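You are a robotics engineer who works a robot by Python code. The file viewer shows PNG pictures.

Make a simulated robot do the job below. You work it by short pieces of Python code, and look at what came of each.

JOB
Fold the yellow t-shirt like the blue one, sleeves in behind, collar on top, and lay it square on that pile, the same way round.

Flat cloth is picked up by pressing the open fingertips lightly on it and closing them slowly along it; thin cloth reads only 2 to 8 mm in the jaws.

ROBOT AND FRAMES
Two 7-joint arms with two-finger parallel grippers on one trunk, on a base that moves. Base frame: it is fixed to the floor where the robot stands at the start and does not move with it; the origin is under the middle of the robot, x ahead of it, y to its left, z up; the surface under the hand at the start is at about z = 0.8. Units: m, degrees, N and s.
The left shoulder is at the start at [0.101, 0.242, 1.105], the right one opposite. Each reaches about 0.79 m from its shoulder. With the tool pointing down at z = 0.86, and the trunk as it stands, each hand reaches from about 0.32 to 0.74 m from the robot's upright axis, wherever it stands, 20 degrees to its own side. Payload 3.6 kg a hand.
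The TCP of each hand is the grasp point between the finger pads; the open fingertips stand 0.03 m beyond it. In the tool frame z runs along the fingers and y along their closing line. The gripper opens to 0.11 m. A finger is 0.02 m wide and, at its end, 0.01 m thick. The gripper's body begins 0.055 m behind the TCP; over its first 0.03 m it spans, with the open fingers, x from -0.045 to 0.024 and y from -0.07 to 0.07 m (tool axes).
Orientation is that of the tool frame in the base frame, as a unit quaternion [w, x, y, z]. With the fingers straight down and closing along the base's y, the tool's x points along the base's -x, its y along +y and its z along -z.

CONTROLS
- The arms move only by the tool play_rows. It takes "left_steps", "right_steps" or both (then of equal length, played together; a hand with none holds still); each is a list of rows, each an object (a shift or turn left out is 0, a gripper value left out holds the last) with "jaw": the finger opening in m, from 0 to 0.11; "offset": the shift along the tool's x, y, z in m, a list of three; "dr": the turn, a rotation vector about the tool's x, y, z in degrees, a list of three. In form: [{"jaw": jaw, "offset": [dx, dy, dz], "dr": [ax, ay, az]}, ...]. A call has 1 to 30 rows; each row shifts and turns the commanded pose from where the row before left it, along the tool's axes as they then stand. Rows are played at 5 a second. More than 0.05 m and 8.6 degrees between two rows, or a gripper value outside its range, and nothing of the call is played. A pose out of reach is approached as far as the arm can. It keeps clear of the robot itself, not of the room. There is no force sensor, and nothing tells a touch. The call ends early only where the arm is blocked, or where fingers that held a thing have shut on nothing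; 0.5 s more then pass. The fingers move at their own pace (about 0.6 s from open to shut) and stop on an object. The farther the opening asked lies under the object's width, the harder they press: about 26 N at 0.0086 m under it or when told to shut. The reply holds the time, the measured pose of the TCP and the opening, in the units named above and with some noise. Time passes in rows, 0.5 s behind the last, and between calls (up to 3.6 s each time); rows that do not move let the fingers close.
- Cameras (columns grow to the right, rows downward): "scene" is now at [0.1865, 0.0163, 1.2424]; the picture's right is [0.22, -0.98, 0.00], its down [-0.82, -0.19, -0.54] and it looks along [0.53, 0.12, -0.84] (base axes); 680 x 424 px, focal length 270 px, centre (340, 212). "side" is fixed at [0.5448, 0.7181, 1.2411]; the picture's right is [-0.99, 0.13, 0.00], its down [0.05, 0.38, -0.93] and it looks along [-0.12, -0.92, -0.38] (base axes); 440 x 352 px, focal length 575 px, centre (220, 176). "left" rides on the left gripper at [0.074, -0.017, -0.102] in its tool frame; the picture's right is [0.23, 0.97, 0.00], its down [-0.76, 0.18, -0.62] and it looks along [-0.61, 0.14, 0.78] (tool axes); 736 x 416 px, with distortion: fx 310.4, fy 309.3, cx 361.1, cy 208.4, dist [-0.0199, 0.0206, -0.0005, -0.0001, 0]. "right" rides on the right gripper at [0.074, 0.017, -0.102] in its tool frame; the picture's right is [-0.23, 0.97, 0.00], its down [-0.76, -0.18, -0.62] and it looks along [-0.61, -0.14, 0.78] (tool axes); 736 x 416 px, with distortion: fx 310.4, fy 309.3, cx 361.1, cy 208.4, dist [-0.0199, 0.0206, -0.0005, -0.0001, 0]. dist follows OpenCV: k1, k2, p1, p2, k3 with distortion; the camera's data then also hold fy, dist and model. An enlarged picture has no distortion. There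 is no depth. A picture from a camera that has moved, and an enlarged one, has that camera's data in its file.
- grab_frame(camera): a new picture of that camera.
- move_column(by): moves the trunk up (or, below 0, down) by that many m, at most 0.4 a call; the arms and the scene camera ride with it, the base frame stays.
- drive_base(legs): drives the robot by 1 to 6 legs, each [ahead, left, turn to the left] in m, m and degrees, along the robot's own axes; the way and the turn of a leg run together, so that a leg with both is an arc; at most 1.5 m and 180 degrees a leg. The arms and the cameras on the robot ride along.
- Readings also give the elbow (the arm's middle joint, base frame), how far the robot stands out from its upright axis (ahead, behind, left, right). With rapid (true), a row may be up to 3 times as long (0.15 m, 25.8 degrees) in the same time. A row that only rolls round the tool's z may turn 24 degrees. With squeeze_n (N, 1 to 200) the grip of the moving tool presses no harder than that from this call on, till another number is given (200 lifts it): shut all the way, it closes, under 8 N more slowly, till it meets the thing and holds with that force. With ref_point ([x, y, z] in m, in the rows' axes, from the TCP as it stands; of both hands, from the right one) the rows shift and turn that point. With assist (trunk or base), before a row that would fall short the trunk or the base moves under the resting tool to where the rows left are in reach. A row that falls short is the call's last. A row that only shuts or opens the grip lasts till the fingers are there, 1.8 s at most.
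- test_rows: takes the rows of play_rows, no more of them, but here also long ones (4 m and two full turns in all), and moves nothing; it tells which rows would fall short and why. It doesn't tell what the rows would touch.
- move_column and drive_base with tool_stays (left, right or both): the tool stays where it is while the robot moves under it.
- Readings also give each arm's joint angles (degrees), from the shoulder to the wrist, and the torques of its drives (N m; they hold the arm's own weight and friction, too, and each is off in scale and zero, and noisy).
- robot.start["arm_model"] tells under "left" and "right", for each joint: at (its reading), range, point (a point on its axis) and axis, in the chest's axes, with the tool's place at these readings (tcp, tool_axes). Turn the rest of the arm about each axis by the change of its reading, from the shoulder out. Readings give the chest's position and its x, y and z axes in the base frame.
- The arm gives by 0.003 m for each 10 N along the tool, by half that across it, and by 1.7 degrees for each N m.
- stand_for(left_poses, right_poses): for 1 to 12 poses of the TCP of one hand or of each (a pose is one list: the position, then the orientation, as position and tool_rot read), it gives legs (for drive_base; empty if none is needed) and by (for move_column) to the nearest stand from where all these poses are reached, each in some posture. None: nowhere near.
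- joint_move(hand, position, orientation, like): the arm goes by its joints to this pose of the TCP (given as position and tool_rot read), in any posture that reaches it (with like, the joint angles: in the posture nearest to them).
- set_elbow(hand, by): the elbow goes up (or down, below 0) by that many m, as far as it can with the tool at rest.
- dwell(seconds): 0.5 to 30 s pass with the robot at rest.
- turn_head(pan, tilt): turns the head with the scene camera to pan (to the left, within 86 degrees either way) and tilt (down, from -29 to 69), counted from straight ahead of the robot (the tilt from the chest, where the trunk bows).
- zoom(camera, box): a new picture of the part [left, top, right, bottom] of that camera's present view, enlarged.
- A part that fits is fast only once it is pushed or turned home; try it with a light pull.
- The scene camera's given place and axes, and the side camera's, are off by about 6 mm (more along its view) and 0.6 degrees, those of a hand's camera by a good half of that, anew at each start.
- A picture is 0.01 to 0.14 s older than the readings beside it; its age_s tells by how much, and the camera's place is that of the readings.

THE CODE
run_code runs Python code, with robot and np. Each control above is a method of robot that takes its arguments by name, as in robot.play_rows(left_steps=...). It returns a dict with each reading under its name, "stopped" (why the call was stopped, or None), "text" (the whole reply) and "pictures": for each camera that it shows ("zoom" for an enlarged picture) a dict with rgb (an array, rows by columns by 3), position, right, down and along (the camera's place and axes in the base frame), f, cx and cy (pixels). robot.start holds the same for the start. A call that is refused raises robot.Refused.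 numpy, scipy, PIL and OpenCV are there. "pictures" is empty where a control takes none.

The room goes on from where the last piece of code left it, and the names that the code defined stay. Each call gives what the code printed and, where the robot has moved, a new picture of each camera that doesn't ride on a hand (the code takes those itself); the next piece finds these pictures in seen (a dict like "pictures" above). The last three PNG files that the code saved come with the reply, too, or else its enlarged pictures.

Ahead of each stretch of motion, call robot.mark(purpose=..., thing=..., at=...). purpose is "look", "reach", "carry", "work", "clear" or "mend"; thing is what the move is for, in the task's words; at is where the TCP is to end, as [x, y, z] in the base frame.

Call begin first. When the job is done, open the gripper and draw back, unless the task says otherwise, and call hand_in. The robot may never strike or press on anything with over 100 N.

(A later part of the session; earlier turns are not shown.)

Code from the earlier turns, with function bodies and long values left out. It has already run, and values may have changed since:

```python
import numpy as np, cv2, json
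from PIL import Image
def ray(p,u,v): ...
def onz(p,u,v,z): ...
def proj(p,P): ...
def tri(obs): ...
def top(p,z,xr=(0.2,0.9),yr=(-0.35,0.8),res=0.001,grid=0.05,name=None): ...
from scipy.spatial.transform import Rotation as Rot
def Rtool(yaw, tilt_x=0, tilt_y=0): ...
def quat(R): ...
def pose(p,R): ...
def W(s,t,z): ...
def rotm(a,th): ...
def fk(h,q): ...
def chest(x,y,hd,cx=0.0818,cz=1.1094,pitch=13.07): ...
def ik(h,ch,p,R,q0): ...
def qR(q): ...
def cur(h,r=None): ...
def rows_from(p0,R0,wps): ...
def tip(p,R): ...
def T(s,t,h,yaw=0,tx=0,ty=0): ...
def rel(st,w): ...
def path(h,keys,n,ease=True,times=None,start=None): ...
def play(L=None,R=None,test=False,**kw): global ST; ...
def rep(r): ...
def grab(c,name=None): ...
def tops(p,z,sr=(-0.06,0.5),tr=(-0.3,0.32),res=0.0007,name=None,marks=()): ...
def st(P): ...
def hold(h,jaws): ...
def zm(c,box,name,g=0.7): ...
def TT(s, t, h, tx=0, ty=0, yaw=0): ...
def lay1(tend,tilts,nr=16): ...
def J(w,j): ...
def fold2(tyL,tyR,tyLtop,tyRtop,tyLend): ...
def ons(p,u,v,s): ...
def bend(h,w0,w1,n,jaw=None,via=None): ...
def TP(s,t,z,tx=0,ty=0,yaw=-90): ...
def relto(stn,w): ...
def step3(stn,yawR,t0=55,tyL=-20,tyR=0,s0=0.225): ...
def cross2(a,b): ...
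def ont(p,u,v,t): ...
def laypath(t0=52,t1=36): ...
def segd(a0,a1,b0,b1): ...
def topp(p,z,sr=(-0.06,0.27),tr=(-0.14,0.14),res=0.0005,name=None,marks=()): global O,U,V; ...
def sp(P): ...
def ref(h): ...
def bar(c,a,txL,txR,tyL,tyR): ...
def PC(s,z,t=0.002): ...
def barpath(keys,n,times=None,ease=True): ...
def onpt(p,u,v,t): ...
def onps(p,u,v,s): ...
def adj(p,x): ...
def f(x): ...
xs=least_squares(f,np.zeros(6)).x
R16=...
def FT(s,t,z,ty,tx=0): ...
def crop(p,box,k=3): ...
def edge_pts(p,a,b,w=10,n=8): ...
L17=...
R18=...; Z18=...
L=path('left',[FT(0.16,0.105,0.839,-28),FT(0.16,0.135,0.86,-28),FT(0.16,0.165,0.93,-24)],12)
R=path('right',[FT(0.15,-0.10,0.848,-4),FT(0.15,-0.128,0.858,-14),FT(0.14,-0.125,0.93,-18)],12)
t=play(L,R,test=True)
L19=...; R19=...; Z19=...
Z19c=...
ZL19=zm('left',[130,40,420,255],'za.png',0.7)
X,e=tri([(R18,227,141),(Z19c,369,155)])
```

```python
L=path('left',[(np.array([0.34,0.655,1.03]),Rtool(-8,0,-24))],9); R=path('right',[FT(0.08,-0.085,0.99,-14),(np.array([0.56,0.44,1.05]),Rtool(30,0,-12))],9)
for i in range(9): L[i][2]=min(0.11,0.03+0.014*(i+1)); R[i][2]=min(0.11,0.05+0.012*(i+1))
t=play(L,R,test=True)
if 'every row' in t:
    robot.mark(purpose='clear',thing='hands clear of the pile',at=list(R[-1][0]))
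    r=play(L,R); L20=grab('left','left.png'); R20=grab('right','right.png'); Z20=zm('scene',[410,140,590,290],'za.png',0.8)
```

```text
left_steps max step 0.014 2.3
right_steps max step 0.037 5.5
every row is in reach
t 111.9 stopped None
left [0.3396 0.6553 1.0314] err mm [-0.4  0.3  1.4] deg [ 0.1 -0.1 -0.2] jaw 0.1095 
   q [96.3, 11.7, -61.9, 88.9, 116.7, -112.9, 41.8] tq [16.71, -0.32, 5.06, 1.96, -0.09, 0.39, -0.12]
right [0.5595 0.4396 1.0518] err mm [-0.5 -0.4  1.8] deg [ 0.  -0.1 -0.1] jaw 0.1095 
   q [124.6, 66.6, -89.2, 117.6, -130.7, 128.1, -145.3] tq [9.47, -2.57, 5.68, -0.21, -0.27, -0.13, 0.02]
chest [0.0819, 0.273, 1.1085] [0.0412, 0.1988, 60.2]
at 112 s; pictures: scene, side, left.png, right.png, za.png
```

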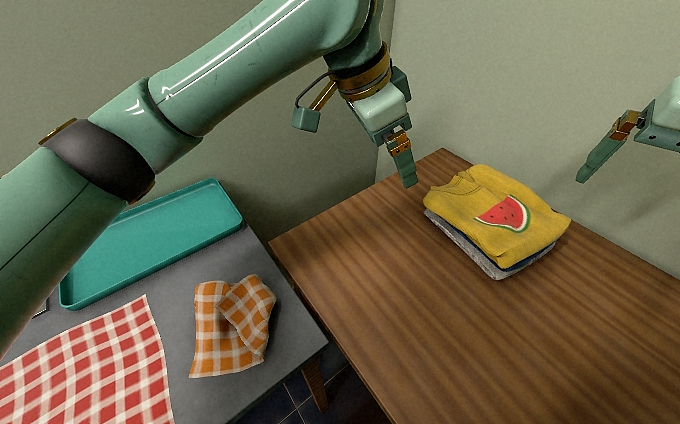

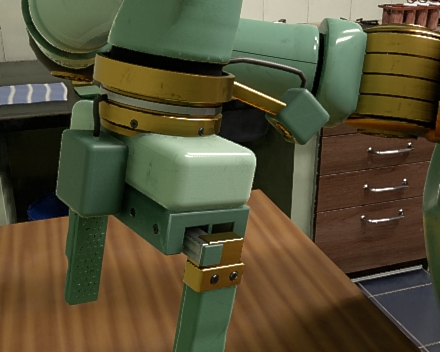

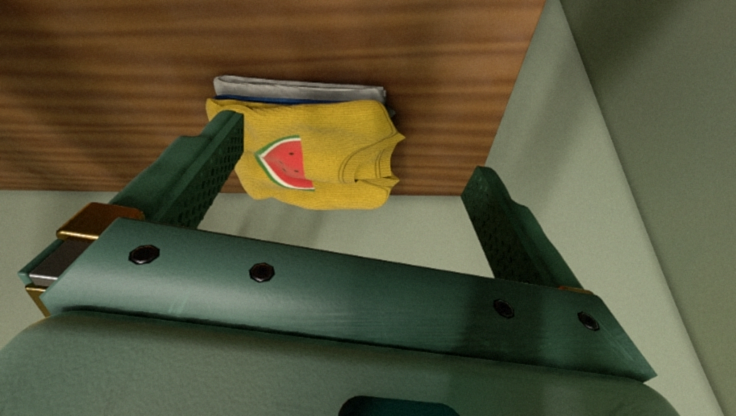

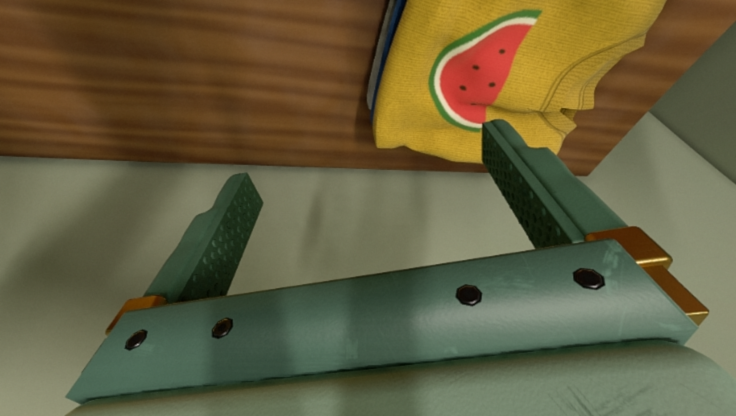

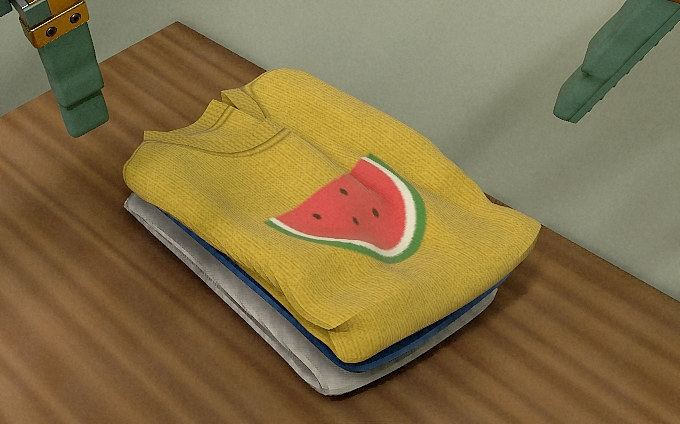

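```python
x2=np.r_[Rot.from_euler('z',16.8,degrees=True).apply(xs[:3]),Rot.from_euler('z',16.8,degrees=True).apply(xs[3:])]; Z20c=adj(Z20,x2)
ZL20=zm('left',[195,65,425,220],'za.png',0.7); ZR20=zm('right',[355,0,675,180],'zb.png',0.85)
pts=dict(tip_near=[(L20,405,138),(R20,643,46),(Z20c,145,131)],tip_far=[(L20,398,181),(R20,577,126),(Z20c,222,91)],ruck=[(R20,593,108),(Z20c,212,100)],melon_near=[(L20,301,136),(R20,541,10),(Z20c,265,222)],seed=[(R20,502,51),(Z20c,317,216)],seed2=[(R20,492,84),(Z20c,343,192)],far_fold=[(R20,378,147),(Z20c,541,226)],white_corner=[(L20,216,77),(Z20c,328,394)])
for nm,o in pts.items():
    X,e=tri(o); print(nm,sp(X),e)
print('white corner before',sp(onz(R16,491,50,0.81)),sp(onz(L17,108,45,0.807)),'after',sp(onz(L19,162,51,0.807)),sp(onz(L20,218,76,0.807)))
print('far side ridge height if at t=-0.07:',[onpt(L20,u,v,-0.07) for u,v in [(370,209),(320,210),(285,200)]])
Image.fromarray(np.hstack([topp(p,0.86,sr=(-0.05,0.26),tr=(-0.15,0.14),res=0.0006) for p in (ZL20,Z20c,ZR20)])).save('t1.png')
```

```text
tip_near [0.2204 0.0427 0.8488] [0.0006, 0.0029, 0.0029]
tip_far [ 0.2167 -0.0407  0.8547] [0.0009, 0.0029, 0.0028]
ruck [ 0.2093 -0.0147  0.8624] [0.0028, 0.0028]
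melon_near [0.1005 0.0566 0.8622] [0.0011, 0.0015, 0.0023]
seed [0.084  0.0239 0.864 ] [0.0022, 0.0022]
seed2 [ 0.0861 -0.0024  0.8712] [0.0022, 0.0022]
far_fold [-0.0024 -0.0927  0.8659] [0.0032, 0.0032]
white_corner [-0.0011  0.0916  0.8098] [0.0005, 0.0005]
white corner before [0.0037 0.0932 0.81  ] [-0.0052  0.0909  0.807 ] after [-0.003   0.0899  0.807 ] [2.00e-04 9.14e-02 8.07e-01]
far side ridge height if at t=-0.07: [array([ 0.1781, -0.07  ,  0.886 ]), array([ 0.1056, -0.07  ,  0.892 ]), array([ 0.0502, -0.07  ,  0.8784])]
at 112 s; pictures: za.png, zb.png, t1.png
```

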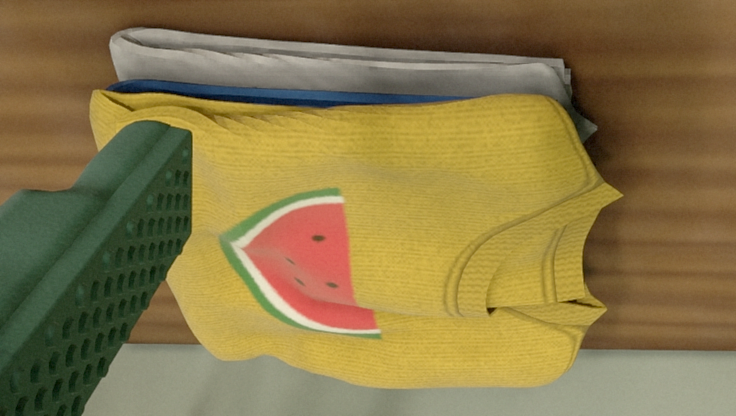

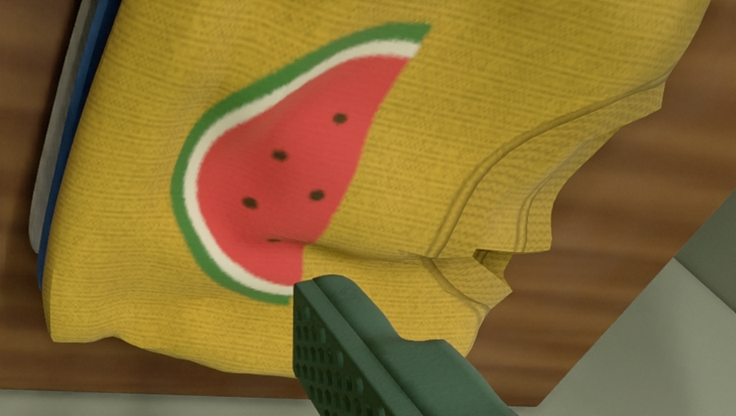

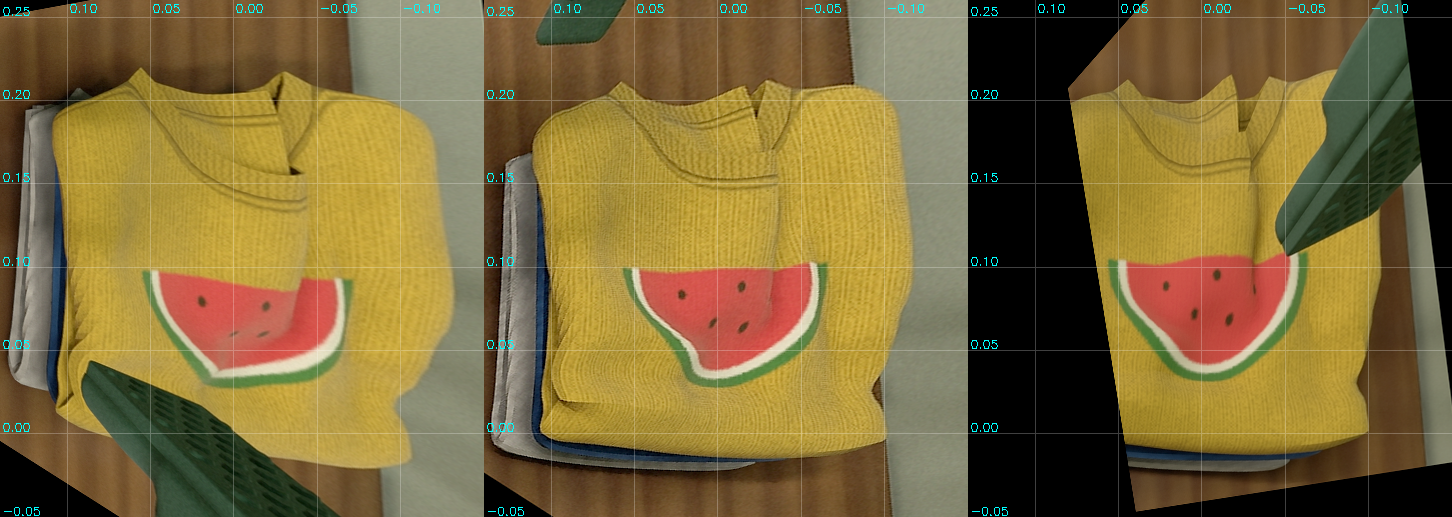

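Request:
hand_in()

```text
Handed in.
```

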